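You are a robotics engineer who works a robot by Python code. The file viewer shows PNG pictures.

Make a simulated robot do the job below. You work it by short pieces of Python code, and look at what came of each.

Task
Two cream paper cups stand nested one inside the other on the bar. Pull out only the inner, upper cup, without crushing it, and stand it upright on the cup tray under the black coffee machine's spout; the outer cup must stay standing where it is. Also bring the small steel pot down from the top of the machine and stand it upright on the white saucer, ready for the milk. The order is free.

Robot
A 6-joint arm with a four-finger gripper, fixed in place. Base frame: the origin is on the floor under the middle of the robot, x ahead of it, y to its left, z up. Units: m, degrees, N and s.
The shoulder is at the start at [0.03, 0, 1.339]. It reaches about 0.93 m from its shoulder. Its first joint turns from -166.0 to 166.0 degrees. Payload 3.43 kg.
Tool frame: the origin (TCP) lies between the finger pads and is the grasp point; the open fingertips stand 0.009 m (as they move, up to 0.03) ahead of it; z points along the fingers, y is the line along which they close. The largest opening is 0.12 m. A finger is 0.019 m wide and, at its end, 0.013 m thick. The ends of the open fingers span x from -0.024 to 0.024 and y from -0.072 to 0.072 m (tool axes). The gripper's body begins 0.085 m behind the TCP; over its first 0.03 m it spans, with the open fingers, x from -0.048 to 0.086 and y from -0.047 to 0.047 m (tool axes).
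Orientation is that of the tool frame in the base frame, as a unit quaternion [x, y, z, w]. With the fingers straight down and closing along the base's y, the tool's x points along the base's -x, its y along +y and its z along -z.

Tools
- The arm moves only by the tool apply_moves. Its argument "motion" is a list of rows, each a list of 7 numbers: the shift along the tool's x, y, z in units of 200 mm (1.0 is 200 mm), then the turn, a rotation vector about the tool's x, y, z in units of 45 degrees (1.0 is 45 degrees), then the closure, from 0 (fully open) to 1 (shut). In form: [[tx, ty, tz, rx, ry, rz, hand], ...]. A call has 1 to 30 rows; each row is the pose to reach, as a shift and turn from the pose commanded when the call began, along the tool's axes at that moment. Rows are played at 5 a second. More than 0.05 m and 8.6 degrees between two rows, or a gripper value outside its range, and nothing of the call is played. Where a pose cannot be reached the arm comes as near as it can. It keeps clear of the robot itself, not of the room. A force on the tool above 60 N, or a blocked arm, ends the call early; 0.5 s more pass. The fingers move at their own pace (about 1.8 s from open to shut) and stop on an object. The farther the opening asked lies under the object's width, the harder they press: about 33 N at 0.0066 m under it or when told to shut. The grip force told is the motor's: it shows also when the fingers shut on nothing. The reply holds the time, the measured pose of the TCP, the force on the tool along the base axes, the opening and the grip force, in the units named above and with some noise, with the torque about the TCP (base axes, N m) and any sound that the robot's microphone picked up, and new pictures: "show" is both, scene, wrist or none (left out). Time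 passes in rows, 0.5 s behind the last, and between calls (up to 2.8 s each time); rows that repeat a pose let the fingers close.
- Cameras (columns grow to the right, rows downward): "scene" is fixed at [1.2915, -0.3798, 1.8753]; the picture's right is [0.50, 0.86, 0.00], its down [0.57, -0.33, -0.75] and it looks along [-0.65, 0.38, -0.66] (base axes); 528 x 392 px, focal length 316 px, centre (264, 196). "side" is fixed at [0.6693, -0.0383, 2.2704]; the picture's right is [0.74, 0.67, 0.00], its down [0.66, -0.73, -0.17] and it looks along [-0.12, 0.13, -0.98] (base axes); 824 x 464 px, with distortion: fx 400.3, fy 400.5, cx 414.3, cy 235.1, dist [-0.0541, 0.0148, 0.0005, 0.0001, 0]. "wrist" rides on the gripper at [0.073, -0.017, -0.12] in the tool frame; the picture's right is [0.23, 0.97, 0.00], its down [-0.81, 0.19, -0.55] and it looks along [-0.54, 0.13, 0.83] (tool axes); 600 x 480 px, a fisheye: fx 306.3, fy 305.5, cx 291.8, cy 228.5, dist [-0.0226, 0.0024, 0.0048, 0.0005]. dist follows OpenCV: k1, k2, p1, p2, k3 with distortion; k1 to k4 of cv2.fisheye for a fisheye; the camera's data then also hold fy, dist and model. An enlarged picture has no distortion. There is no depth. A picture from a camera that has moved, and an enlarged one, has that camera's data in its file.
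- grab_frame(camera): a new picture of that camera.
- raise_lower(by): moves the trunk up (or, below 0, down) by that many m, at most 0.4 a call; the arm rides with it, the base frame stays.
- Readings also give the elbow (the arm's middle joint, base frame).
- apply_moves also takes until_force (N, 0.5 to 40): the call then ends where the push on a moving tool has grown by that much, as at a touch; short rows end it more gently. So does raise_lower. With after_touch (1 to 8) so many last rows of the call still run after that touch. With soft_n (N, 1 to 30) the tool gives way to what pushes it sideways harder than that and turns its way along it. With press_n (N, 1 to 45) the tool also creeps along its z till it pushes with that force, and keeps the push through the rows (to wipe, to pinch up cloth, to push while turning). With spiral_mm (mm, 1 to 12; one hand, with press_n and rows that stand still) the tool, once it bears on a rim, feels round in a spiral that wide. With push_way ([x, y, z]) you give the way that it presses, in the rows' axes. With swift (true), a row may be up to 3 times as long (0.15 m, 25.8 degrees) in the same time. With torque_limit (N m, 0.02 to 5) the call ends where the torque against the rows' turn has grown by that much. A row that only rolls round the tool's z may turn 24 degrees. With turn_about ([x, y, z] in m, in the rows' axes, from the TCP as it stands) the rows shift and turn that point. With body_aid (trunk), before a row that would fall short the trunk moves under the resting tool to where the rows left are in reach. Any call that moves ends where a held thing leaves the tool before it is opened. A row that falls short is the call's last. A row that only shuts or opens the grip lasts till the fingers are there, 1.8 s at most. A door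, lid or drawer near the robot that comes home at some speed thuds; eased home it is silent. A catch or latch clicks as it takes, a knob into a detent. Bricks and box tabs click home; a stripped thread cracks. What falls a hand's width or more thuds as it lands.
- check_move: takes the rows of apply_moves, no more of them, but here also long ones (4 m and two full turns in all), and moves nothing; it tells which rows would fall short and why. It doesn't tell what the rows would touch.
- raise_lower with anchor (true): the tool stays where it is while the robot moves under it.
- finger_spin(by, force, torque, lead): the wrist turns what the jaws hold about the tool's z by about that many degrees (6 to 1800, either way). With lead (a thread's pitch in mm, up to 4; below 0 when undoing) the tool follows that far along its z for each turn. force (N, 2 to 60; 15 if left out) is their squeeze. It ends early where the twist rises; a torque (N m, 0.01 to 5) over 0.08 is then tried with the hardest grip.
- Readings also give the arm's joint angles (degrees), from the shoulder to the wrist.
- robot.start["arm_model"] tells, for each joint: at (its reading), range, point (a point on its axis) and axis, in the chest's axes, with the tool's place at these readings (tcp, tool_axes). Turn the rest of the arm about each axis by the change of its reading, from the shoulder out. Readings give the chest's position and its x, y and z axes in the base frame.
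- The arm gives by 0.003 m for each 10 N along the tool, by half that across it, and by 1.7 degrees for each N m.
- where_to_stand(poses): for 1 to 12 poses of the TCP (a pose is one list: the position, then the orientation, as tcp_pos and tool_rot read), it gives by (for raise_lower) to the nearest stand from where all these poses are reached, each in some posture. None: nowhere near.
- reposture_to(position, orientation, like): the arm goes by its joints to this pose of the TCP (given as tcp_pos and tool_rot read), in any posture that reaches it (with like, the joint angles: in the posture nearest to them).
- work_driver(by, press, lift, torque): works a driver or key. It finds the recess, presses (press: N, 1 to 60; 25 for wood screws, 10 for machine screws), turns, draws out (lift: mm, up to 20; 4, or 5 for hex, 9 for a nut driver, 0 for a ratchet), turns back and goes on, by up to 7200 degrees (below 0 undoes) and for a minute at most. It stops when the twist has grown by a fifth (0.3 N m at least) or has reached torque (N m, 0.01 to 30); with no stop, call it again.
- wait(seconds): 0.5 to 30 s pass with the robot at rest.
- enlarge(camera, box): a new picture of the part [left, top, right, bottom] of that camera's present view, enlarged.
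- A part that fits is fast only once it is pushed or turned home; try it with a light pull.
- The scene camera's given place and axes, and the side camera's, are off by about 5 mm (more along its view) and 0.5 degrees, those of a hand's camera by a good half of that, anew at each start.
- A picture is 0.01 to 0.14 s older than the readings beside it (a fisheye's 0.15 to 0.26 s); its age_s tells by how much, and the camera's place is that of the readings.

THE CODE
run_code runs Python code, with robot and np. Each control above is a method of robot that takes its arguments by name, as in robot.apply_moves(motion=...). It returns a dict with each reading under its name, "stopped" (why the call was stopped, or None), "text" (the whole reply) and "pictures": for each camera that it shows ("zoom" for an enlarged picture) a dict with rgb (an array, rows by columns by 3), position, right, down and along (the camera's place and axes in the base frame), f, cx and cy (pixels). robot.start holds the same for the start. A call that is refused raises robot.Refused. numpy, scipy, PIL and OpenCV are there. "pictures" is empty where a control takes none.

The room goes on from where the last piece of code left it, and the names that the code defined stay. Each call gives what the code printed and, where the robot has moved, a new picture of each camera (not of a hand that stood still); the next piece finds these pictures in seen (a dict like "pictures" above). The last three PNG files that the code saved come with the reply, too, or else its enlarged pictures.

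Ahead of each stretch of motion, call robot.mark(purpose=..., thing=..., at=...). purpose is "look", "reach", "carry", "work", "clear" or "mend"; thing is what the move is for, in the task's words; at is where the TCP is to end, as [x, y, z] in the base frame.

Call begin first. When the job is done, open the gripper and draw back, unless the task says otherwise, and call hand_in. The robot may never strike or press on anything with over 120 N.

Request:
begin()

```text
The code runs in /workdir/runs/start0.
t: 0.0
tcp_pos: [0.3872, 0.1301, 1.6045]
tool_rot: [0.001, 1.0, 0.001, 0.0]
force: [0.3, -0.3, -0.9]
torque: [0.0, -0.01, 0.03]
width: 0.1194
gripper_force: 0.1
joint angles: [-20.0, 10.4, 0.0, 54.4, 0.0, 115.1, 20.0]
elbow: [0.1243, 0.0319, 1.6798]
trunk travel left (down, up): [-0.25, 0.19]
chest position: [-0.0, -0.0004, 1.3393]
chest axes: [[1.0, -0.0002, 0.0], [0.0002, 1.0, 0.0], [0.0, 0.0, 1.0]]
at 0 s; pictures: scene, wrist, side
```

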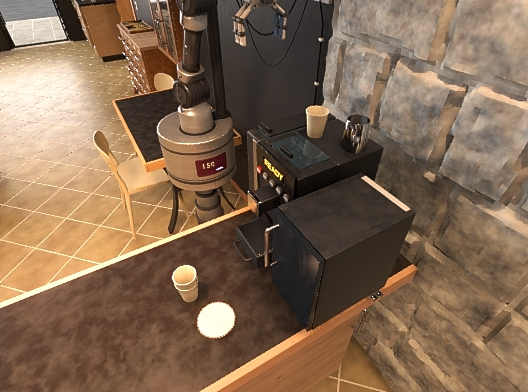

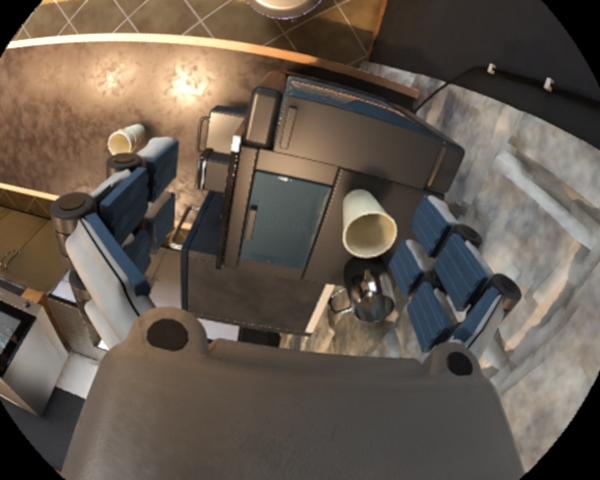

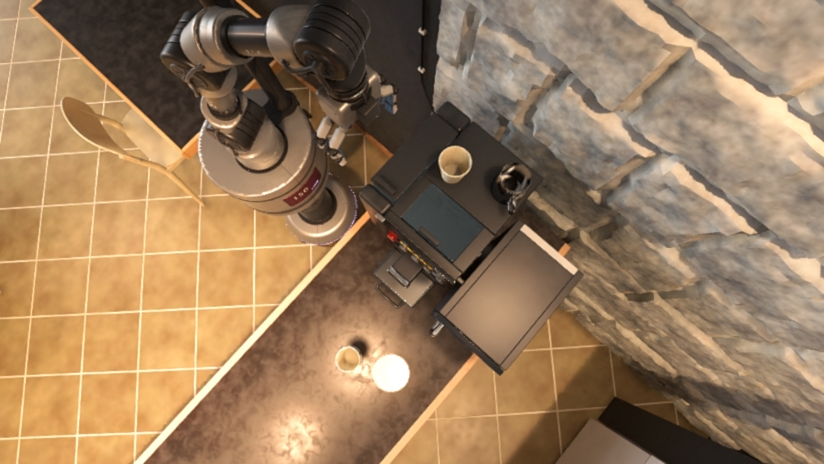

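```python
import json
s=robot.start
for k,v in s.items():
    if k!='pictures': print(k,':',v)
for c,p in s['pictures'].items():
    print(c,{k:v for k,v in p.items() if k!='rgb'})
from PIL import Image
Z={}
def zoom(cam,box,name):
    r=robot.enlarge(camera=cam,box=box)
    p=r['pictures']['zoom']
    Z[name]=p
    Image.fromarray(p['rgb']).save(name+'.png')
    print(name,p['rgb'].shape,{k:v for k,v in p.items() if k!='rgb'})
    return p
zoom('scene',[155,250,245,345],'sc_cups')
zoom('scene',[220,160,320,280],'sc_tray')
zoom('scene',[295,90,385,170],'sc_pot')
```

```text
stopped : None
text : t: 0.0
tcp_pos: [0.3872, 0.1301, 1.6045]
tool_rot: [0.001, 1.0, 0.001, 0.0]
force: [0.3, -0.3, -0.9]
torque: [0.0, -0.01, 0.03]
width: 0.1194
gripper_force: 0.1
joint angles: [-20.0, 10.4, 0.0, 54.4, 0.0, 115.1, 20.0]
elbow: [0.1243, 0.0319, 1.6798]
trunk travel left (down, up): [-0.25, 0.19]
chest position: [-0.0, -0.0004, 1.3393]
chest axes: [[1.0, -0.0002, 0.0], [0.0002, 1.0, 0.0], [0.0, 0.0, 1.0]]
t : 0.0
tcp_pos : [0.3872, 0.1301, 1.6045]
tool_rot : [0.001, 1.0, 0.001, 0.0]
force : [0.3, -0.3, -0.9]
torque : [0.0, -0.01, 0.03]
width : 0.1194
gripper_force : 0.1
joint angles : [-20.0, 10.4, 0.0, 54.4, 0.0, 115.1, 20.0]
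elbow : [0.1243, 0.0319, 1.6798]
trunk travel left (down, up) : [-0.25, 0.19]
chest position : [-0.0, -0.0004, 1.3393]
chest axes : [[1.0, -0.0002, 0.0], [0.0002, 1.0, 0.0], [0.0, 0.0, 1.0]]
arm_model : {'at': [-20.02, 10.43, 0.0, 54.45, 0.0, 115.11, 20.04], 'range': [[-164.0, 164.0], [-84.0, 118.0], [0.0, 0.0], [2.0, 147.0], [-164.0, 164.0], [-115.0, 115.0], [-172.0, 172.0]], 'point': [[0.03, 0.0, -0.1638], [0.03, 0.0, 0.0], [0.0481, 0.0066, 0.1043], [0.1244, 0.0344, 0.341], [0.1985, 0.0614, 0.4189], [0.3873, 0.1302, 0.5131], [0.3873, 0.1302, 0.4431]], 'axis': [[0.0, 0.0, -1.0], [-0.3424, 0.9396, 0.0], [0.0, 0.0, 0.0], [-0.3424, 0.9396, 0.0], [0.8507, 0.31, 0.4245], [-0.3424, 0.9396, -0.0001], [0.0001, 0.0, -1.0]], 'slides': [False, False, False, False, False, False, False], 'tcp': [0.3873, 0.1302, 0.2651], 'tool_axes': [[-1.0, 0.0003, -0.0001], [0.0003, 1.0, 0.0], [0.0001, 0.0, -1.0]]}
scene {'position': array([ 1.2915, -0.3798,  1.8753]), 'right': array([0.504 , 0.8637, 0.    ]), 'down': array([ 0.5681, -0.3315, -0.7532]), 'along': array([-0.6506,  0.3796, -0.6577]), 'f': 315.7, 'cx': 264.0, 'cy': 196.0, 'age_s': 0.076}
wrist {'position': array([0.3142, 0.1099, 1.7238]), 'right': array([-0.2291,  0.9734,  0.    ]), 'down': array([0.811 , 0.1909, 0.553 ]), 'along': array([ 0.5383,  0.1267, -0.8331]), 'f': 306.3, 'cx': 291.8, 'cy': 228.5, 'fy': 305.5, 'dist': array([-0.0226,  0.0024,  0.0048,  0.0005]), 'model': 'fisheye', 'age_s': 0.222}
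side {'position': array([ 0.6693, -0.0383,  2.2704]), 'right': array([0.7439, 0.6683, 0.    ]), 'down': array([ 0.6582, -0.7326, -0.1734]), 'along': array([-0.1159,  0.129 , -0.9849]), 'f': 400.3, 'cx': 414.3, 'cy': 235.1, 'fy': 400.5, 'dist': array([-0.0541,  0.0148,  0.0005,  0.0001,  0.    ]), 'model': 'radial', 'age_s': 0.076}
sc_cups (392, 528, 3) {'position': array([ 1.2915, -0.3798,  1.8753]), 'right': array([0.504 , 0.8637, 0.    ]), 'down': array([ 0.5681, -0.3315, -0.7532]), 'along': array([-0.6506,  0.3796, -0.6577]), 'f': 1302.8, 'cx': 528.1, 'cy': -222.8, 'age_s': 0.076}
sc_tray (392, 528, 3) {'position': array([ 1.2915, -0.3798,  1.8753]), 'right': array([0.504 , 0.8637, 0.    ]), 'down': array([ 0.5681, -0.3315, -0.7532]), 'along': array([-0.6506,  0.3796, -0.6577]), 'f': 1031.4, 'cx': 244.4, 'cy': 117.6, 'age_s': 0.076}
sc_pot (392, 528, 3) {'position': array([ 1.2915, -0.3798,  1.8753]), 'right': array([0.504 , 0.8637, 0.    ]), 'down': array([ 0.5681, -0.3315, -0.7532]), 'along': array([-0.6506,  0.3796, -0.6577]), 'f': 1547.1, 'cx': -108.4, 'cy': 519.4, 'age_s': 0.076}
at 0 s; pictures: sc_cups.png, sc_tray.png, sc_pot.png
```

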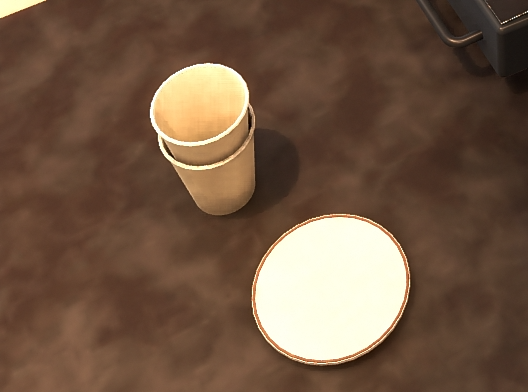

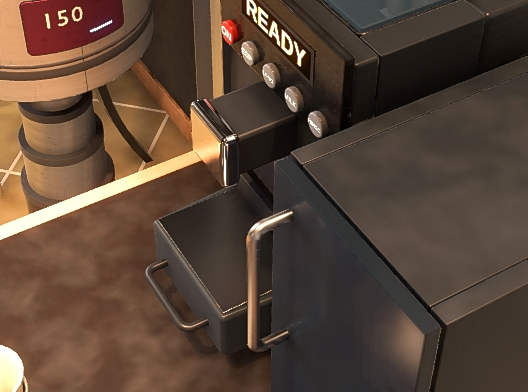

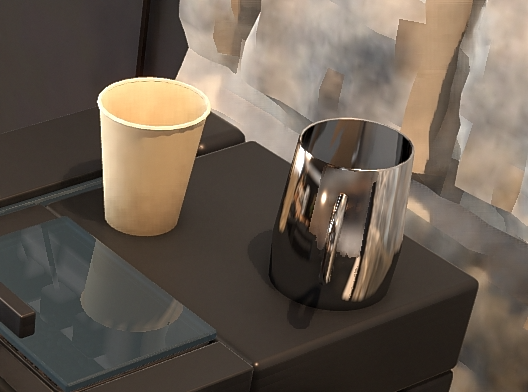

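```python
zoom('side',[320,330,425,400],'sd_cups')
zoom('side',[360,225,470,320],'sd_tray')
zoom('side',[425,130,555,225],'sd_pot')
```

```text
sd_cups (460, 824, 3) {'position': array([ 0.6693, -0.0383,  2.2704]), 'right': array([0.7439, 0.6683, 0.    ]), 'down': array([ 0.6582, -0.7326, -0.1734]), 'along': array([-0.1159,  0.129 , -0.9849]), 'f': 2570.9, 'cx': 683.5, 'cy': -610.7, 'age_s': 0.076}
sd_tray (460, 824, 3) {'position': array([ 0.6693, -0.0383,  2.2704]), 'right': array([0.7439, 0.6683, 0.    ]), 'down': array([ 0.6582, -0.7326, -0.1734]), 'along': array([-0.1159,  0.129 , -0.9849]), 'f': 1932.9, 'cx': 408.5, 'cy': 48.8, 'age_s': 0.076}
sd_pot (460, 824, 3) {'position': array([ 0.6693, -0.0383,  2.2704]), 'right': array([0.7439, 0.6683, 0.    ]), 'down': array([ 0.6582, -0.7326, -0.1734]), 'along': array([-0.1159,  0.129 , -0.9849]), 'f': 1917.2, 'cx': 45.7, 'cy': 508.4, 'age_s': 0.076}
at 0 s; pictures: sd_cups.png, sd_tray.png, sd_pot.png
```

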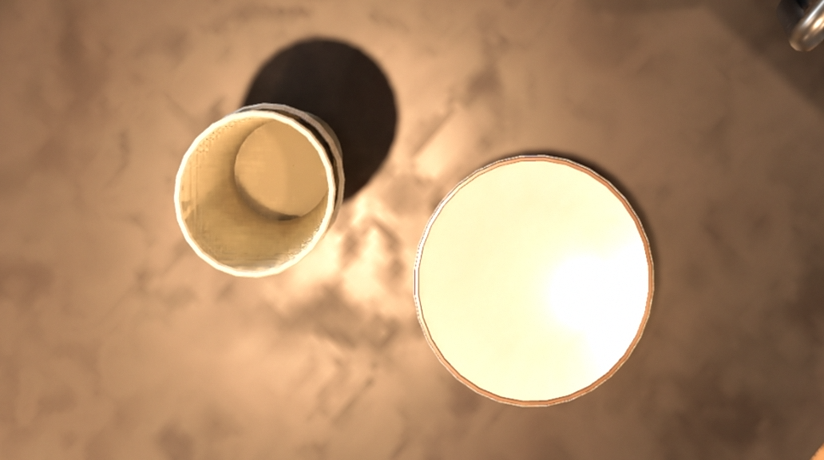

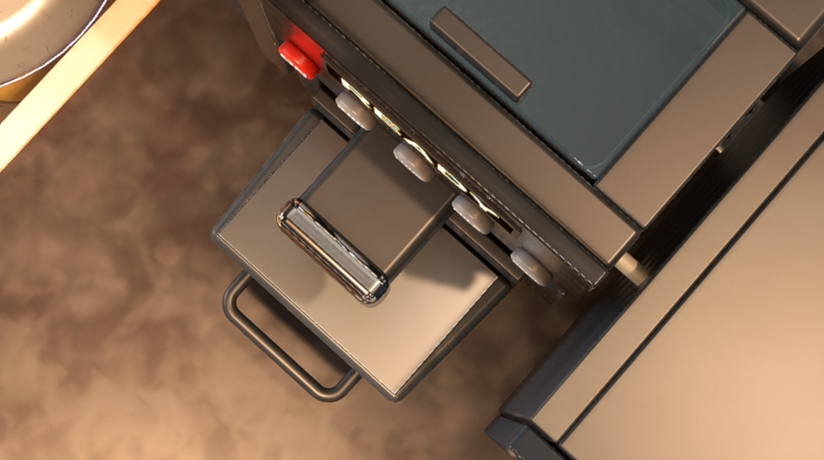

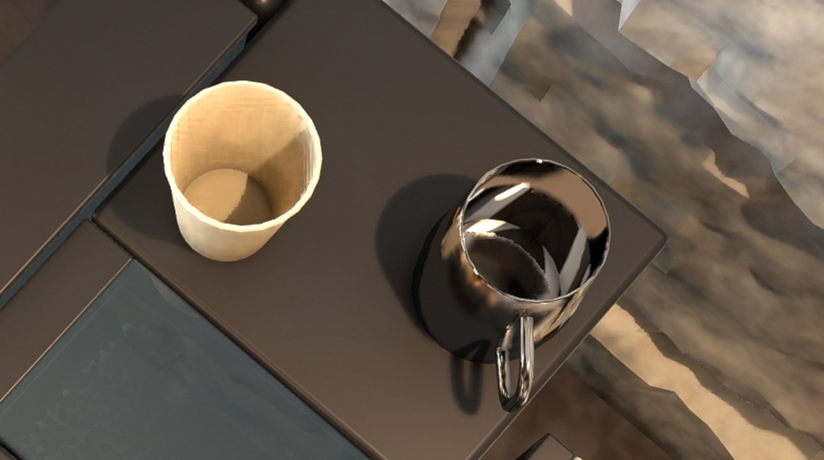

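```python
zoom('wrist',[310,180,430,340],'wr_pot')
zoom('wrist',[170,90,290,220],'wr_tray')
zoom('wrist',[90,105,170,175],'wr_cups')
```

```text
wr_pot (600, 600, 3) {'position': array([0.3142, 0.1099, 1.7238]), 'right': array([-0.2291,  0.9734,  0.    ]), 'down': array([0.811 , 0.1909, 0.553 ]), 'along': array([ 0.5383,  0.1267, -0.8331]), 'f': 1018.9, 'cx': 7.3, 'cy': 176.0, 'age_s': 0.222}
wr_tray (600, 600, 3) {'position': array([0.3142, 0.1099, 1.7238]), 'right': array([-0.2291,  0.9734,  0.    ]), 'down': array([0.811 , 0.1909, 0.553 ]), 'along': array([ 0.5383,  0.1267, -0.8331]), 'f': 1212.1, 'cx': 581.4, 'cy': 633.4, 'age_s': 0.222}
wr_cups (600, 600, 3) {'position': array([0.3142, 0.1099, 1.7238]), 'right': array([-0.2291,  0.9734,  0.    ]), 'down': array([0.811 , 0.1909, 0.553 ]), 'along': array([ 0.5383,  0.1267, -0.8331]), 'f': 1428.7, 'cx': 1209.4, 'cy': 805.4, 'age_s': 0.222}
at 0 s; pictures: wr_pot.png, wr_tray.png, wr_cups.png
```

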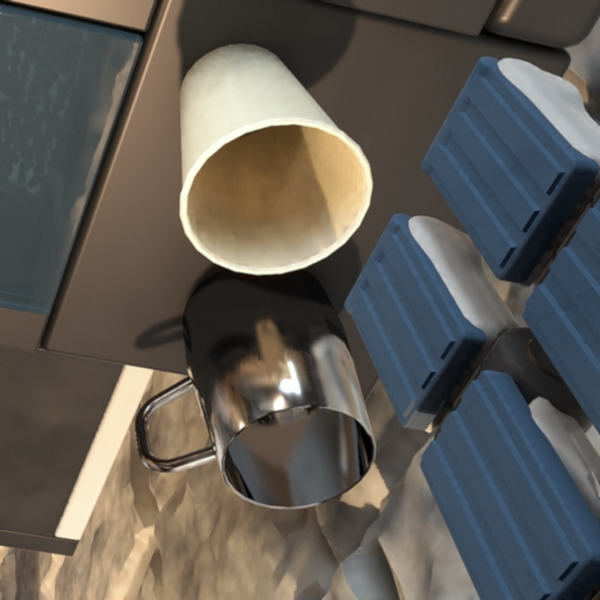

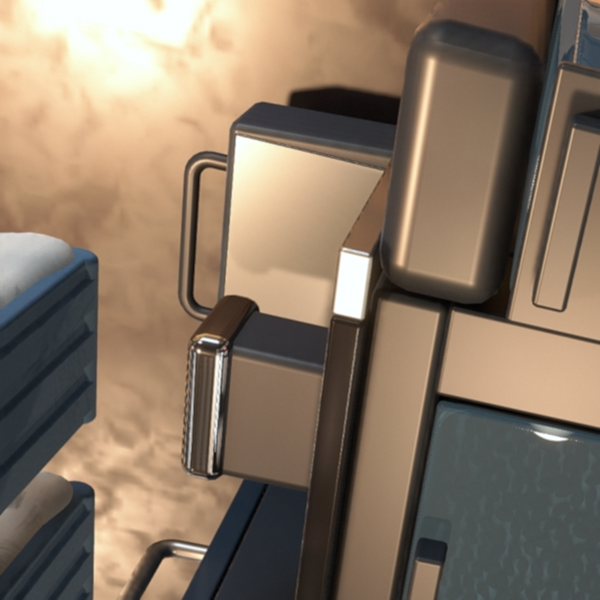

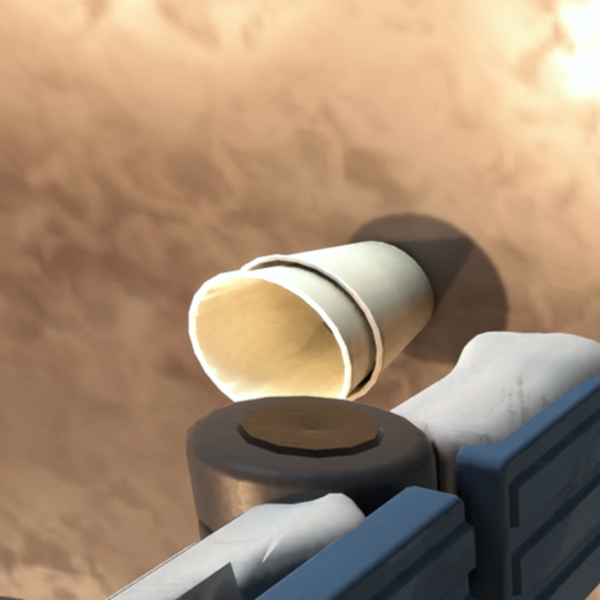

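```python
import cv2
from scipy.spatial.transform import Rotation as Rot
from scipy.optimize import least_squares
np.set_printoptions(precision=4,suppress=True,linewidth=160)
def camR(p): return np.array([p['right'],p['down'],p['along']],float)
def ray(p,uv):
    K=np.array([[p['f'],0,p['cx']],[0,p.get('fy',p['f']),p['cy']],[0,0,1.]])
    pt=np.array(uv,float).reshape(1,1,2)
    if p.get('model')=='fisheye': n=cv2.fisheye.undistortPoints(pt,K,np.array(p['dist']))[0,0]
    elif 'dist' in p: n=cv2.undistortPoints(pt,K,np.array(p['dist']))[0,0]
    else: n=np.array([(uv[0]-p['cx'])/K[0,0],(uv[1]-p['cy'])/K[1,1]])
    d=camR(p).T@np.array([n[0],n[1],1.]); return np.array(p['position'],float),d/np.linalg.norm(d)
def proj(p,X):
    X=np.atleast_2d(np.array(X,float)); c=(X-np.array(p['position']))@camR(p).T
    K=np.array([[p['f'],0,p['cx']],[0,p.get('fy',p['f']),p['cy']],[0,0,1.]])
    if p.get('model')=='fisheye': return cv2.fisheye.projectPoints(c.reshape(-1,1,3),np.zeros(3),np.zeros(3),K,np.array(p['dist']))[0][:,0]
    if 'dist' in p: return cv2.projectPoints(c,np.zeros(3),np.zeros(3),K,np.array(p['dist']))[0][:,0]
    return c[:,:2]/c[:,2:]*K[0,0]+K[:2,2]
def tri(*obs):
    A=np.zeros((3,3));b=np.zeros(3);rs=[]
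    for n,uv in obs:
        o,d=ray(Z[n] if isinstance(n,str) else n,uv);M=np.eye(3)-np.outer(d,d);A+=M;b+=M@o;rs.append((o,M))
    X=np.linalg.solve(A,b);return X,np.array([np.linalg.norm(M@(X-o)) for o,M in rs])
def onz(n,uv,z):
    o,d=ray(Z[n] if isinstance(n,str) else n,uv);return o+d*(z-o[2])/d[2]
for c in ['scene','side','wrist']: Z[c+'0']=s['pictures'][c]
print('inner rim',tri(('sc_cups',(200,104)),('sd_cups',(255,193)),('wr_cups',(271,340))))
print('saucer',tri(('sc_cups',(331,289)),('sd_cups',(534,280))))
print('pot rim',tri(('sc_pot',(356,145)),('sd_pot',(535,231)),('wr_pot',(297,455))))
print('other cup rim',tri(('sc_pot',(154,103)),('sd_pot',(243,156)),('wr_pot',(276,196))))
print('tray FL',tri(('sc_tray',(159,221)),('sd_tray',(217,236)),('wr_tray',(236,136))))
print('tray FR',tri(('sc_tray',(222,311)),('sd_tray',(394,396))))
print('spout TL',tri(('sc_tray',(199,101)),('sd_tray',(288,208)),('wr_tray',(208,343))))
print('spout TR',tri(('sc_tray',(230,139)),('sd_tray',(378,295)),('wr_tray',(202,473))))
print('machine top back R corner',tri(('sc_pot',(477,281)),('sd_pot',(667,238))))
print('pot handle',tri(('sc_pot',(342,196)),('sd_pot',(522,400)),('wr_pot',(152,464))))
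```

```text
inner rim (array([ 0.625 , -0.3006,  0.9898]), array([0.0039, 0.0028, 0.0065]))
saucer (array([ 0.7618, -0.2561,  0.8735]), array([0.0011, 0.0011]))
pot rim (array([0.652 , 0.3337, 1.3963]), array([0.0071, 0.0032, 0.0042]))
other cup rim (array([0.5209, 0.2732, 1.3853]), array([0.0067, 0.0027, 0.0042]))
tray FL (array([ 0.5075, -0.0476,  0.9746]), array([0.0064, 0.0016, 0.0048]))
tray FR (array([ 0.6663, -0.046 ,  0.9769]), array([0.0023, 0.0023]))
spout TL (array([ 0.5512, -0.0091,  1.177 ]), array([0.0052, 0.0004, 0.0055]))
spout TR (array([ 0.6206, -0.01  ,  1.1766]), array([0.0043, 0.0015, 0.004 ]))
machine top back R corner (array([0.7058, 0.4215, 1.2974]), array([0.0058, 0.0058]))
pot handle (array([0.6952, 0.2755, 1.3877]), array([0.0165, 0.0092, 0.0113]))
at 0 s; pictures: none, as the robot has not moved
```

```python
zoom('scene',[215,0,305,65],'sc_grip')
zoom('side',[300,60,420,180],'sd_grip')
zoom('scene',[150,255,220,315],'sc_cups2')
```

```text
sc_grip (392, 528, 3) {'position': array([ 1.2915, -0.3798,  1.8753]), 'right': array([0.504 , 0.8637, 0.    ]), 'down': array([ 0.5681, -0.3315, -0.7532]), 'along': array([-0.6506,  0.3796, -0.6577]), 'f': 1852.3, 'cx': 287.5, 'cy': 1149.9, 'age_s': 0.076}
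sd_grip (460, 824, 3) {'position': array([ 0.6693, -0.0383,  2.2704]), 'right': array([0.7439, 0.6683, 0.    ]), 'down': array([ 0.6582, -0.7326, -0.1734]), 'along': array([-0.1159,  0.129 , -0.9849]), 'f': 1502.6, 'cx': 618.9, 'cy': 666.8, 'age_s': 0.076}
sc_cups2 (392, 528, 3) {'position': array([ 1.2915, -0.3798,  1.8753]), 'right': array([0.504 , 0.8637, 0.    ]), 'down': array([ 0.5681, -0.3315, -0.7532]), 'along': array([-0.6506,  0.3796, -0.6577]), 'f': 2062.8, 'cx': 780.1, 'cy': -385.5, 'age_s': 0.076}
at 0 s; pictures: sc_grip.png, sd_grip.png, sc_cups2.png
```

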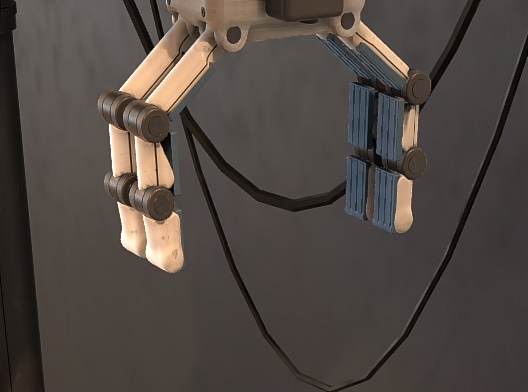

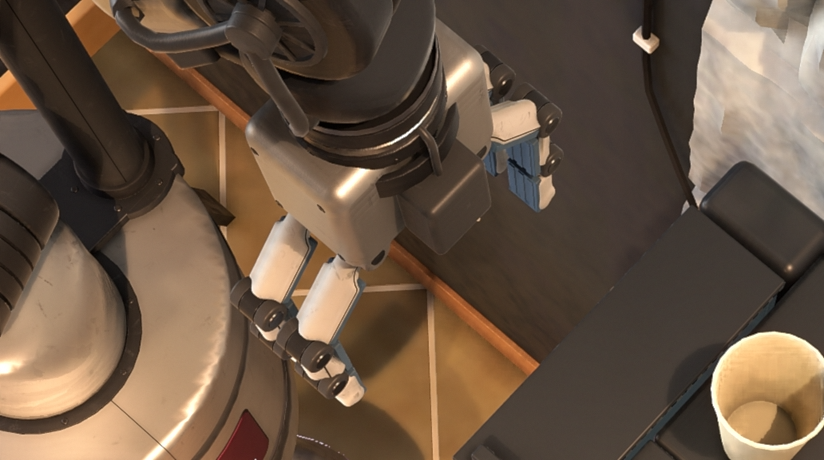

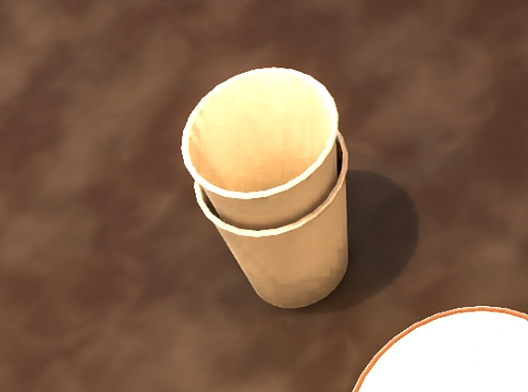

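```python
zoom('scene',[225,180,305,245],'sc_spout')
zoom('scene',[220,90,430,340],'sc_mach')
zoom('side',[340,90,600,380],'sd_mach')
```

```text
sc_spout (392, 528, 3) {'position': array([ 1.2915, -0.3798,  1.8753]), 'right': array([0.504 , 0.8637, 0.    ]), 'down': array([ 0.5681, -0.3315, -0.7532]), 'along': array([-0.6506,  0.3796, -0.6577]), 'f': 1904.1, 'cx': 258.0, 'cy': 96.5, 'age_s': 0.076}
sc_mach (392, 528, 3) {'position': array([ 1.2915, -0.3798,  1.8753]), 'right': array([0.504 , 0.8637, 0.    ]), 'down': array([ 0.5681, -0.3315, -0.7532]), 'along': array([-0.6506,  0.3796, -0.6577]), 'f': 495.1, 'cx': 168.4, 'cy': 166.2, 'age_s': 0.076}
sd_mach (460, 824, 3) {'position': array([ 0.6693, -0.0383,  2.2704]), 'right': array([0.7439, 0.6683, 0.    ]), 'down': array([ 0.6582, -0.7326, -0.1734]), 'along': array([-0.1159,  0.129 , -0.9849]), 'f': 624.1, 'cx': 323.0, 'cy': 230.2, 'age_s': 0.076}
at 0 s; pictures: sc_spout.png, sc_mach.png, sd_mach.png
```

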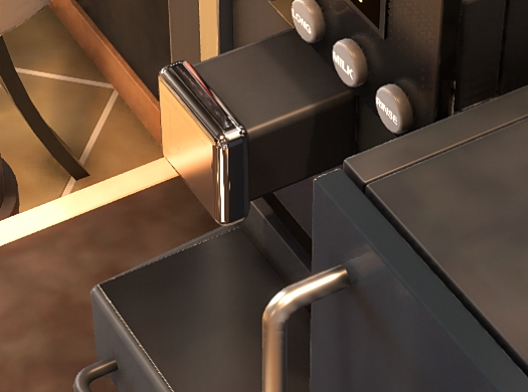

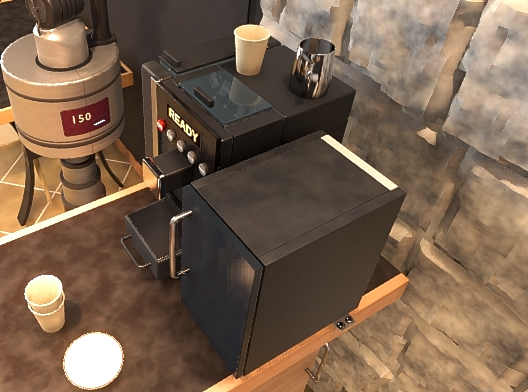

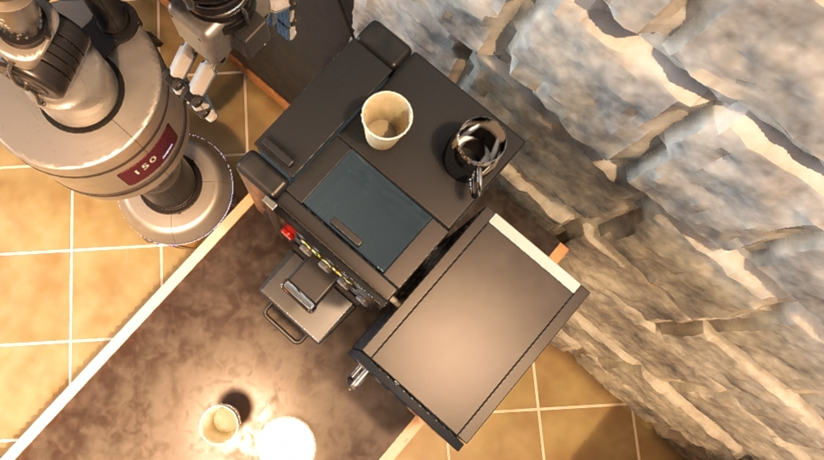

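```python
R0=Rot.from_quat(s['tool_rot']).as_matrix(); R0=np.array(s['arm_model']['tool_axes']).T; P0=np.array([0.3873,0.1299,1.6044])
for nm in ['sc_grip','sd_grip','wr_pot']:
    print(nm)
    for t in [(0.024,.06,.009),(0.005,.06,.009),(-0.005,.06,.009),(-0.024,.06,.009),(-0.024,-.06,.009),(-0.024,-.072,.009)]:
        print('  ',t,proj(Z[nm],P0+R0@np.array(t))[0])
def crop(name,box,sc=3,out=None,pts=None,grid=20):
    im=Z[name]['rgb'] if isinstance(name,str) else name
    l,t,r,b=box
    c=cv2.resize(np.ascontiguousarray(im[t:b,l:r]),None,fx=sc,fy=sc,interpolation=cv2.INTER_CUBIC)
    if pts is not None:
        for u,v in pts: cv2.circle(c,(int((u-l+.5)*sc),int((v-t+.5)*sc)),1,(0,255,0),-1)
    if grid:
        for u in range((l//grid+1)*grid,r,grid):
            cv2.line(c,(int((u-l+.5)*sc),0),(int((u-l+.5)*sc),8),(0,255,255),1);cv2.putText(c,str(u),(int((u-l)*sc)-12,20),0,0.4,(0,255,255),1)
        for v in range((t//grid+1)*grid,b,grid):
            cv2.line(c,(0,int((v-t+.5)*sc)),(8,int((v-t+.5)*sc)),(0,255,255),1);cv2.putText(c,str(v),(10,int((v-t)*sc)+5),0,0.4,(0,255,255),1)
    if out: Image.fromarray(c).save(out)
    return c
zoom('scene',[240,115,340,200],'sc_top')
zoom('side',[350,130,510,290],'sd_top')
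zoom('wrist',[200,130,360,300],'wr_top')
```

```text
sc_grip
   (0.024, 0.06, 0.009) [332.2344 217.808 ]
   (0.005, 0.06, 0.009) [350.666  226.3467]
   (-0.005, 0.06, 0.009) [360.5527 230.9268]
   (-0.024, 0.06, 0.009) [379.7017 239.7979]
   (-0.024, -0.06, 0.009) [177.1967 274.5281]
   (-0.024, -0.072, 0.009) [155.8473 278.1896]
sd_grip
   (0.024, 0.06, 0.009) [464.239 148.845]
   (0.005, 0.06, 0.009) [492.9551 173.1128]
   (-0.005, 0.06, 0.009) [508.1389 185.9446]
   (-0.024, 0.06, 0.009) [537.1221 210.4382]
   (-0.024, -0.06, 0.009) [365.2382 386.8236]
   (-0.024, -0.072, 0.009) [347.636  404.8868]
wr_pot
   (0.024, 0.06, 0.009) [480.2032  63.1597]
   (0.005, 0.06, 0.009) [419.8785 172.7615]
   (-0.005, 0.06, 0.009) [391.242 224.79 ]
   (-0.024, 0.06, 0.009) [341.8462 314.5355]
   (-0.024, -0.06, 0.009) [-397.0951  176.6146]
   (-0.024, -0.072, 0.009) [-479.0962  161.3094]
sc_top (392, 528, 3) {'position': array([ 1.2915, -0.3798,  1.8753]), 'right': array([0.504 , 0.8637, 0.    ]), 'down': array([ 0.5681, -0.3315, -0.7532]), 'along': array([-0.6506,  0.3796, -0.6577]), 'f': 1456.1, 'cx': 144.1, 'cy': 373.6, 'age_s': 0.076}
sd_top (460, 824, 3) {'position': array([ 0.6693, -0.0383,  2.2704]), 'right': array([0.7439, 0.6683, 0.    ]), 'down': array([ 0.6582, -0.7326, -0.1734]), 'along': array([-0.1159,  0.129 , -0.9849]), 'f': 1144.3, 'cx': 366.6, 'cy': 302.4, 'age_s': 0.076}
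wr_top (600, 600, 3) {'position': array([0.3142, 0.1099, 1.7238]), 'right': array([-0.2291,  0.9734,  0.    ]), 'down': array([0.811 , 0.1909, 0.553 ]), 'along': array([ 0.5383,  0.1267, -0.8331]), 'f': 1010.5, 'cx': 343.6, 'cy': 350.1, 'age_s': 0.222}
at 0 s; pictures: sc_top.png, sd_top.png, wr_top.png
```

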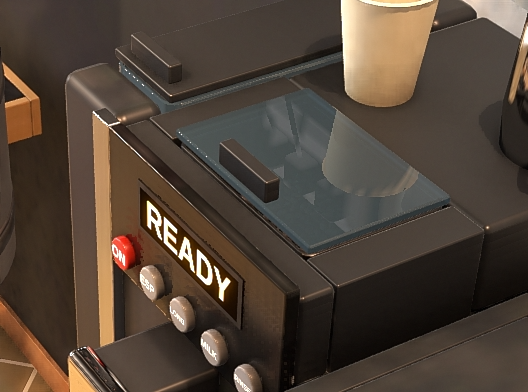

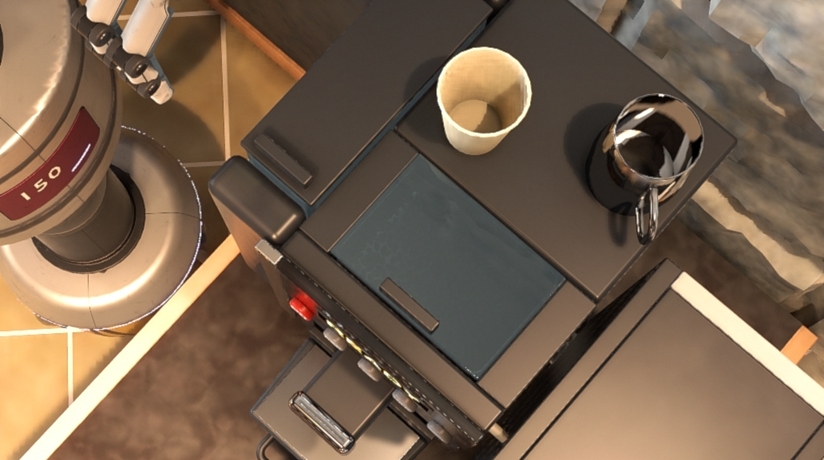

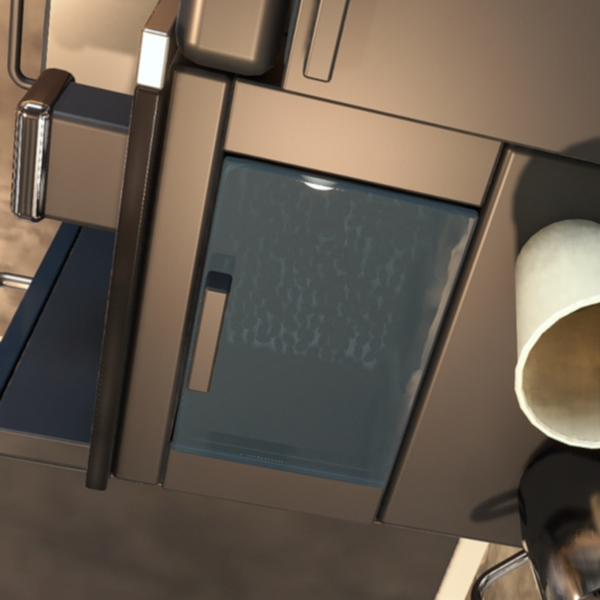

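```python
feats={
'inner':[('sc_cups2',(260.3,132.7)),('sd_cups',(255,193.5)),('wr_cups',(271,340))],
'saucer':[('sc_cups',(331,288)),('sd_cups',(534,280.5))],
'pot':[('sc_pot',(356,145)),('sd_pot',(535,231)),('wr_pot',(297,455))],
'ocup':[('sc_pot',(154,103)),('sd_pot',(243,156)),('wr_pot',(276,196))],
'trayFL':[('sc_tray',(159,221)),('sd_tray',(217,236)),('wr_tray',(236,135))],
'trayFR':[('sc_tray',(222,312)),('sd_tray',(394,396))],
'spTL':[('sc_spout',(176,66)),('sd_tray',(289,209)),('wr_tray',(208,343))],
'spTR':[('sc_spout',(232,134)),('sd_tray',(377,294)),('wr_tray',(202,472))],
'lidFL':[('sc_top',(178,129)),('sd_top',(331,252)),('wr_top',(224,159))],
'lidBL':[('sc_top',(304,87)),('sd_top',(420,154)),('wr_top',(479,212))],
'lidBR':[('sc_top',(451,197)),('sd_top',(566,279)),('wr_top',(387,488))],
'lidFR':[('sc_top',(309,249)),('sd_top',(477,379)),('wr_top',(171,452))],
'seam':[('sc_top',(486,228)),('sd_top',(596,303)),('wr_top',(379,522))],
'hbarL':[('sc_top',(226,141)),('sd_top',(383,282)),('wr_top',(217,290))],
'hbarR':[('sc_top',(272,181)),('sd_top',(435,327)),('wr_top',(199,391))],
'chrome':[('sc_top',(107,116)),('sd_top',(268,252)),('wr_top',(154,59))],
'topBR':[('sc_pot',(477,281)),('sd_pot',(667,238))],
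'frBR':[('sc_mach',(405,191)),('sd_mach',(590,291))],
'frFR':[('sc_mach',(262,267)),('sd_mach',(458,450))],
}
known=[((0.024,.06,.009),'sc_grip',(346,211)),((-0.024,.06,.009),'sc_grip',(392,233)),((-0.024,.06,.009),'sd_grip',(538,211)),
((0.024,.06,.009),'wr_pot',(482,58)),((0.005,.06,.009),'wr_pot',(421,168)),((-0.005,.06,.009),'wr_pot',(395,214)),((-0.024,.06,.009),'wr_pot',(345,305))]
camof=lambda n:{'sc':0,'sd':1,'si':1,'wr':2}[n[:2]]
def adj(p,d):
    q=dict(p);Rm=camR(p);Rn=Rot.from_rotvec(d[3:]).as_matrix().T@Rm
    q['position']=np.array(p['position'])+Rm.T@d[:3];q['right'],q['down'],q['along']=Rn;return q
names=list(feats)
X0=np.array([tri(*feats[n])[0] for n in names])
def res(x):
    D=x[:18].reshape(3,6);X=x[18:].reshape(-1,3);r=[]
    for n,Xi in zip(names,X):
        for c,uv in feats[n]:
            r+=list((proj(adj(Z[c],D[camof(c)]),Xi)[0]-uv)/(3 if n in('pot','ocup','inner') and c[:2]=='wr' else 1.5))
    for t,c,uv in known: r+=list((proj(adj(Z[c],D[camof(c)]),P0+R0@np.array(t))[0]-uv)/(4 if c[:2]=='wr' else 2))
    for i in range(3):
        k=0.55 if i==2 else 1
        r+=list(D[i,:3]/(np.array([.004,.004,.007])*k))+list(D[i,3:]/(np.radians(.4)*k))
    g=lambda n:X[names.index(n)]
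    for a,b in [('lidFL','lidBL'),('lidFL','lidFR'),('lidFR','lidBR'),('trayFL','trayFR'),('frBR','frFR'),('spTL','spTR')]: r.append((g(a)[2]-g(b)[2])/.001)
    return np.array(r)
sol=least_squares(res,np.r_[np.zeros(18),X0.ravel()],loss='soft_l1')
D=sol.x[:18].reshape(3,6);print(D[:,:3],np.degrees(D[:,3:]),np.abs(sol.fun).max(),np.sqrt((sol.fun**2).mean()))
for n,X in zip(names,sol.x[18:].reshape(-1,3)): print(n,X)
def A(n): return adj(Z[n],D[camof(n)])
```

```text
[[-0.0009  0.0006  0.0032]
 [ 0.0011  0.001  -0.0089]
 [-0.0006  0.0006 -0.0001]] [[-0.0578 -0.383   0.072 ]
 [-0.0112 -0.131   0.176 ]
 [-0.1628  0.0552  0.0333]] 2.2455064044285487 0.6502090915928541
inner [ 0.6259 -0.3048  0.9908]
saucer [ 0.761  -0.2624  0.8781]
pot [0.6515 0.3312 1.3967]
ocup [0.5204 0.2706 1.3854]
trayFL [ 0.5071 -0.0513  0.9753]
trayFR [ 0.665  -0.052   0.9754]
spTL [ 0.5515 -0.0123  1.1766]
spTR [ 0.6197 -0.0129  1.1769]
lidFL [0.5013 0.0994 1.3038]
lidBL [0.4998 0.217  1.3037]
lidBR [0.6713 0.218  1.3037]
lidFR [0.6719 0.0991 1.3039]
seam [0.7043 0.2222 1.2958]
hbarL [0.5569 0.1069 1.322 ]
hbarR [0.6154 0.1073 1.3221]
chrome [0.4624 0.0632 1.3061]
topBR [0.7043 0.418  1.2952]
frBR [0.9444 0.3106 1.2476]
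frFR [ 0.9461 -0.0232  1.2476]
at 0 s; pictures: none, as the robot has not moved
```

```python
def circ(c,r,n=72):
    a=np.linspace(0,2*np.pi,n,endpoint=False);return np.array(c)+np.c_[r*np.cos(a),r*np.sin(a),0*a]
def fitzr(name,pts,xy,z0,r0):
    p=A(name) if isinstance(name,str) else name
    f=lambda x:[np.linalg.norm(onz(p,uv,x[0])[:2]-xy)-x[1] for uv in pts]
    o=least_squares(f,[z0,r0]);return o.x,o.fun
cxy=np.array([0.6259,-0.3048])
print('inner rim',fitzr('sc_cups2',[(182,148),(272,68),(338.5,120),(250,198)],cxy,.99,.04))
print('outer rim',fitzr('sc_cups2',[(194,190),(258,237),(349,160),(214,225),(320,211)],cxy,.97,.04))
print('outer base',fitzr('sc_cups2',[(293,308),(347,262),(262,298),(330,293)],cxy,.87,.03))
pxy=np.array([0.6515,0.3312])
print('pot rim',fitzr('sc_pot',[(299,139),(413,153),(352,118),(362,171)],pxy,1.39,.04))
print('pot base',fitzr('sc_pot',[(271,275),(330,311),(386,293),(295,301),(365,307)],pxy,1.29,.04))
oxy=np.array([0.5204,0.2706])
print('ocup rim',fitzr('sc_pot',[(98,102),(211,104),(152,77),(160,130)],oxy,1.39,.04))
print('ocup base',fitzr('sc_pot',[(105,219),(142,236),(178,220)],oxy,1.29,.03))
print('saucer r',[np.linalg.norm(onz(A('sd_cups'),uv,.878)[:2]-[.761,-.2624]) for uv in [(414,280),(655,280),(534,154),(534,407)]])
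print('cup r',[np.linalg.norm(onz(A('sd_cups'),uv,.990)[:2]-cxy) for uv in [(174,197),(336,190),(258,110),(250,277)]])
print('pot r',[np.linalg.norm(onz(A('sd_pot'),uv,1.3967)[:2]-pxy) for uv in [(460,231),(610,231),(535,158),(535,303)]])
print('handle', onz(A('sd_pot'),(527,318),1.38),onz(A('sd_pot'),(523,403),1.38))
crop('sc_cups2',(160,50,380,330),3,'a.png')
crop('sc_pot',(240,100,440,340),3,'b.png')
crop('wr_pot',(120,250,400,530),3,'c.png')
```

```text
inner rim (array([0.9922, 0.0388]), array([-0.0002,  0.    ,  0.0003, -0.0001]))
outer rim (array([0.9595, 0.0394]), array([-0.0004,  0.0004,  0.0003,  0.0005, -0.0008]))
outer base (array([0.8685, 0.0258]), array([-0.0001,  0.0001, -0.0001,  0.0001]))
pot rim (array([1.3978, 0.036 ]), array([ 0.0001, -0.0004,  0.0001,  0.0001]))
pot base (array([1.2958, 0.039 ]), array([-0.0007,  0.0006,  0.0009, -0.0005, -0.0003]))
ocup rim (array([1.386 , 0.0394]), array([-0.0009, -0.0005,  0.0007,  0.0007]))
ocup base (array([1.2967, 0.0266]), array([-0.,  0.,  0.]))
saucer r [np.float64(0.0624488844575041), np.float64(0.06328085155889256), np.float64(0.06380010789986365), np.float64(0.06250305463792599)]
cup r [np.float64(0.03851968740240382), np.float64(0.039695090353282586), np.float64(0.03890525513929), np.float64(0.03870154406965881)]
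pot r [np.float64(0.03580240925519537), np.float64(0.036011640164452026), np.float64(0.036822154367265506), np.float64(0.03563425394562098)]
handle [0.676  0.3018 1.38  ] [0.7014 0.2678 1.38  ]
at 0 s; pictures: a.png, b.png, c.png
```

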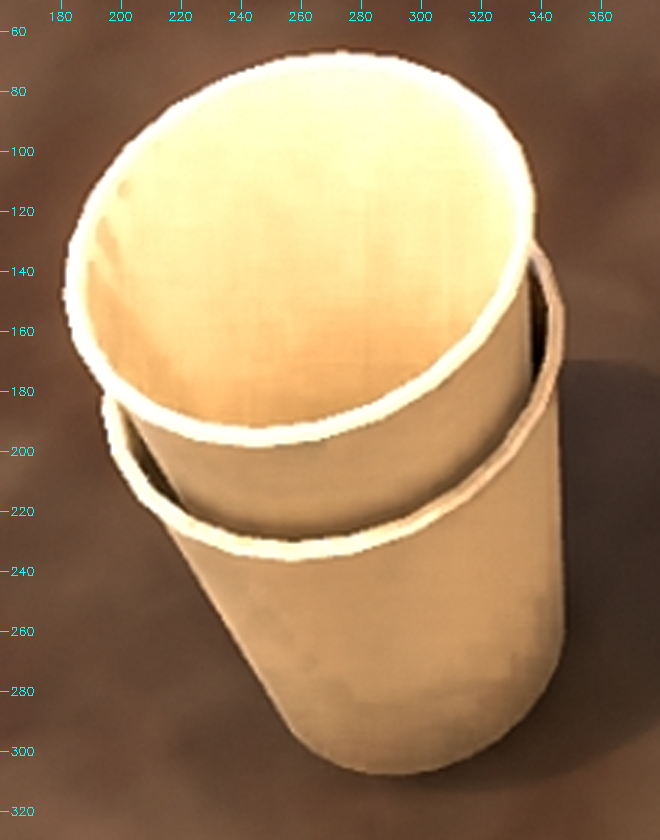

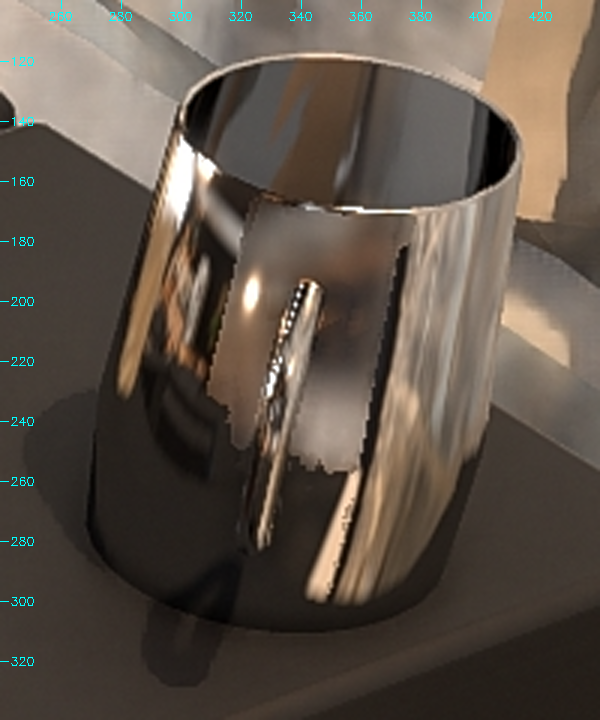

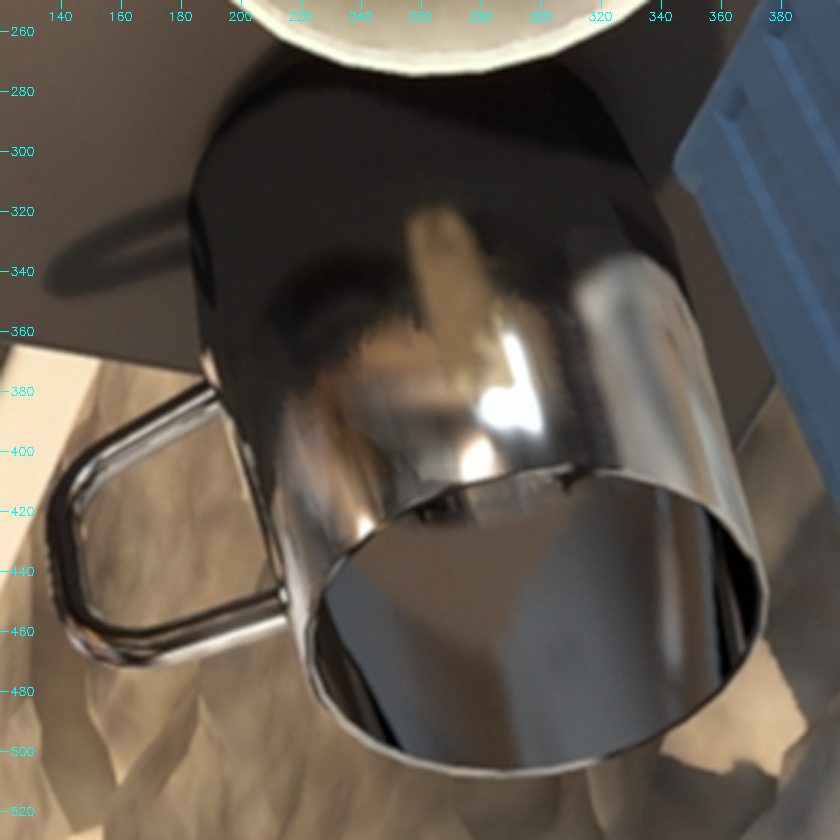

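```python
am=s['arm_model']
JI=[0,1,3,4,5,6]
def fk(q6,chest_z=1.3393,allp=False):
    Rm=np.eye(3);t=np.zeros(3);pts=[]
    for k,j in enumerate(JI):
        p=np.array(am['point'][j]);a=np.array(am['axis'][j]);a=a/np.linalg.norm(a)
        pts.append(Rm@p+t+[0,-0.0004,chest_z])
        Rj=Rot.from_rotvec(a*np.radians(q6[k]-am['at'][j])).as_matrix()
        t=t+Rm@(p-Rj@p);Rm=Rm@Rj
    P=Rm@np.array(am['tcp'])+t+[0,-0.0004,chest_z];Rt=Rm@np.array(am['tool_axes']).T
    return (P,Rt,np.array(pts)) if allp else (P,Rt)
LO=np.array([am['range'][j][0] for j in JI]);HI=np.array([am['range'][j][1] for j in JI])
def ik(P,Rt,q0,cz=1.3393):
    def f(q):
        p,r=fk(q,cz);return np.r_[(p-P)*1000,np.degrees(Rot.from_matrix(r@Rt.T).as_rotvec())*3]
    o=least_squares(f,np.clip(q0,LO+.01,HI-.01),bounds=(LO,HI));return o.x,np.linalg.norm(o.fun)
def ori(psi,th,up=True):
    ps,t=np.radians([psi,th]);h=np.array([np.cos(ps),np.sin(ps),0]);u=np.array([0,0,1.])
    z=h*np.sin(t)-u*np.cos(t);x=h*np.cos(t)+u*np.sin(t)
    if not up:x=-x
    return np.c_[x,np.cross(z,x),z]
def iks(P,Rt,cz=1.3393):
    out=[]
    az=-np.degrees(np.arctan2(P[1],P[0]-.03))
    for j4,j5,j6 in [(0,60,90),(0,60,-90),(80,60,120),(-80,60,-120),(80,-60,-120),(-80,-60,120),(120,60,30),(-120,60,-30)]:
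        q,e=ik(P,Rt,np.array([az,50,60,j4,j5,j6.]),cz)
        if e<1 and not any(np.abs(q-o).max()<3 for o in out): out.append(q)
    return [np.round(o).tolist() for o in out]
for th in (30,40,50):
    for dz in (0,.1,.19): print('pot',th,dz,iks(np.array([.6515,.3312,1.37]),ori(90,th),1.3393+dz))
    for dz in (0.1,0,-.1): print('saucer',th,dz,iks(np.array([.761,-.2624,.95]),ori(5,th),1.3393+dz))
for psi in (0,20,40):
    for dz in (0,-.1): print('cup',psi,dz,iks(np.array([.626,-.305,.99]),ori(psi,82),1.3393+dz))
for psi in (70,80,90):
    for dz in (0,-.1): print('tray',psi,dz,iks(np.array([.586,.01,1.06]),ori(psi,82),1.3393+dz))
# box on the hand, wall
print('box',R0.T@(tri((A('sc_grip'),(283,21)),(A('sd_grip'),(441,254)))[0]-P0),R0.T@(tri((A('sc_grip'),(343,13)),(A('sd_grip'),(491,203)))[0]-P0))
zoom('scene',[320,20,500,200],'sc_wall');zoom('side',[430,0,700,240],'sd_wall');
```

```text
Traceback (most recent call last):
  File "code10", line 27
    q,e=ik(P,Rt,np.array([az,50,60,j4,j5,j6.]),cz)
                                            ^
SyntaxError: invalid syntax
at 0 s; pictures: none, as the robot has not moved
```

```python
am=s['arm_model']
JI=[0,1,3,4,5,6]
def fk(q6,chest_z=1.3393,allp=False):
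    Rm=np.eye(3);t=np.zeros(3);pts=[]
    for k,j in enumerate(JI):
        p=np.array(am['point'][j]);a=np.array(am['axis'][j]);a=a/np.linalg.norm(a)
        pts.append(Rm@p+t+[0,-0.0004,chest_z])
        Rj=Rot.from_rotvec(a*np.radians(q6[k]-am['at'][j])).as_matrix()
        t=t+Rm@(p-Rj@p);Rm=Rm@Rj
    P=Rm@np.array(am['tcp'])+t+[0,-0.0004,chest_z];Rt=Rm@np.array(am['tool_axes']).T
    return (P,Rt,np.array(pts)) if allp else (P,Rt)
LO=np.array([am['range'][j][0] for j in JI]);HI=np.array([am['range'][j][1] for j in JI])
def ik(P,Rt,q0,cz=1.3393):
    def f(q):
        p,r=fk(q,cz);return np.r_[(p-P)*1000,np.degrees(Rot.from_matrix(r@Rt.T).as_rotvec())*3]
    o=least_squares(f,np.clip(q0,LO+.01,HI-.01),bounds=(LO,HI),max_nfev=60);return o.x,np.linalg.norm(o.fun)
def ori(psi,th,up=True):
    ps,t=np.radians([psi,th]);h=np.array([np.cos(ps),np.sin(ps),0]);u=np.array([0,0,1.])
    z=h*np.sin(t)-u*np.cos(t);x=h*np.cos(t)+u*np.sin(t)
    if not up:x=-x
    return np.c_[x,np.cross(z,x),z]
def iks(P,Rt,cz=1.3393):
    out=[]
    az=-np.degrees(np.arctan2(P[1],P[0]-.03))
    for j4,j5,j6 in [(0,60,90),(0,60,-90),(80,60,120),(-80,60,-120),(80,-60,-120),(-80,-60,120),(120,60,30),(-120,60,-30),(60,-60,120),(-60,-60,-120)]:
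        q,e=ik(P,Rt,np.array([az,50,60,j4,j5,j6]),cz)
        if e<1 and not any(np.abs(q-o).max()<3 for o in out): out.append(q)
    return [np.round(o).astype(int).tolist() for o in out]
for th in (30,40,50):
    for dz in (0,.1,.19): print('pot',th,dz,iks(np.array([.6515,.3312,1.37]),ori(90,th),1.3393+dz))
    for dz in (0.1,0,-.1): print('saucer',th,dz,iks(np.array([.761,-.2624,.95]),ori(5,th),1.3393+dz))
for psi in (0,20,40):
    for dz in (0,-.1): print('cup',psi,dz,iks(np.array([.626,-.305,.99]),ori(psi,82),1.3393+dz))
for psi in (70,80,90):
    for dz in (0,-.1): print('tray',psi,dz,iks(np.array([.586,.01,1.06]),ori(psi,82),1.3393+dz))
print('box',R0.T@(tri((A('sc_grip'),(283,21)),(A('sd_grip'),(441,254)))[0]-P0),R0.T@(tri((A('sc_grip'),(343,13)),(A('sd_grip'),(491,203)))[0]-P0))
zoom('scene',[320,20,500,200],'sc_wall');zoom('side',[430,0,700,240],'sd_wall');
```

```text
pot 30 0 []
pot 30 0.1 [[-18, 61, 35, 29, 76, 103], [-18, 61, 35, -151, -76, -77]]
pot 30 0.19 [[-18, 64, 44, 32, 65, 97], [-18, 64, 44, -148, -65, -83]]
saucer 30 0.1 []
saucer 30 0 []
saucer 30 -0.1 [[24, 79, 36, 22, 40, 137], [24, 79, 36, -158, -40, -43]]
pot 40 0 [[-15, 61, 22, 38, 86, 107], [-15, 61, 22, -142, -86, -73]]
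pot 40 0.1 [[-15, 58, 45, 41, 70, 93], [-15, 58, 45, -139, -70, -87]]
pot 40 0.19 [[-15, 63, 51, 44, 62, 85], [-15, 63, 51, -136, -62, -95]]
saucer 40 0.1 []
saucer 40 0 [[26, 89, 39, 51, 25, 108], [26, 89, 39, -129, -25, -72]]
saucer 40 -0.1 [[26, 74, 52, 48, 26, 110], [26, 74, 52, -132, -26, -70]]
pot 50 0 [[-13, 54, 39, 50, 78, 95], [-13, 54, 39, -130, -78, -85]]
pot 50 0.1 [[-13, 57, 52, 54, 68, 83], [-13, 57, 52, -126, -68, -97]]
pot 50 0.19 [[-13, 64, 55, 57, 63, 74], [-13, 64, 55, -123, -63, -106]]
saucer 50 0.1 []
saucer 50 0 [[27, 88, 48, 92, 24, 66], [27, 88, 48, -88, -24, -114]]
saucer 50 -0.1 [[27, 73, 61, 88, 24, 70], [27, 73, 61, -92, -24, -110]]
cup 0 0 [[41, 85, 82, 137, 72, 9], [41, 85, 82, -43, -72, -171]]
cup 0 -0.1 [[41, 69, 96, 137, 71, 10], [41, 69, 96, -43, -71, -170]]
cup 20 0 [[47, 90, 63, 107, 73, 26], [47, 90, 63, -73, -73, -154]]
cup 20 -0.1 [[47, 75, 78, 107, 72, 26], [47, 75, 78, -73, -72, -154]]
cup 40 0 []
cup 40 -0.1 [[49, 87, 47, 85, 83, 47], [49, 87, 47, -95, -83, -133]]
tray 70 0 [[25, 78, 78, 82, 85, 24], [25, 78, 78, -98, -85, -156]]
tray 70 -0.1 [[25, 63, 88, 82, 85, 28], [25, 63, 88, -98, -85, -152]]
tray 80 0 [[24, 82, 65, 74, 91, 32], [24, 82, 65, -106, -91, -148]]
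tray 80 -0.1 [[24, 68, 76, 74, 92, 35], [24, 68, 76, -106, -92, -145]]
tray 90 0 [[23, 89, 48, 68, 99, 39], [23, 89, 48, -112, -99, -141]]
tray 90 -0.1 [[23, 74, 62, 68, 100, 41], [23, 74, 62, -112, -100, -139]]
box [-0.046  -0.0165 -0.0973] [-0.0468  0.0144 -0.0978]
sc_wall (392, 528, 3) {'position': array([ 1.2915, -0.3798,  1.8753]), 'right': array([0.504 , 0.8637, 0.    ]), 'down': array([ 0.5681, -0.3315, -0.7532]), 'along': array([-0.6506,  0.3796, -0.6577]), 'f': 687.6, 'cx': -46.9, 'cy': 383.3, 'age_s': 0.076}
sd_wall (460, 824, 3) {'position': array([ 0.6693, -0.0383,  2.2704]), 'right': array([0.7439, 0.6683, 0.    ]), 'down': array([ 0.6582, -0.7326, -0.1734]), 'along': array([-0.1159,  0.129 , -0.9849]), 'f': 738.2, 'cx': 123.7, 'cy': 450.7, 'age_s': 0.076}
at 0 s; pictures: sc_wall.png, sd_wall.png
```

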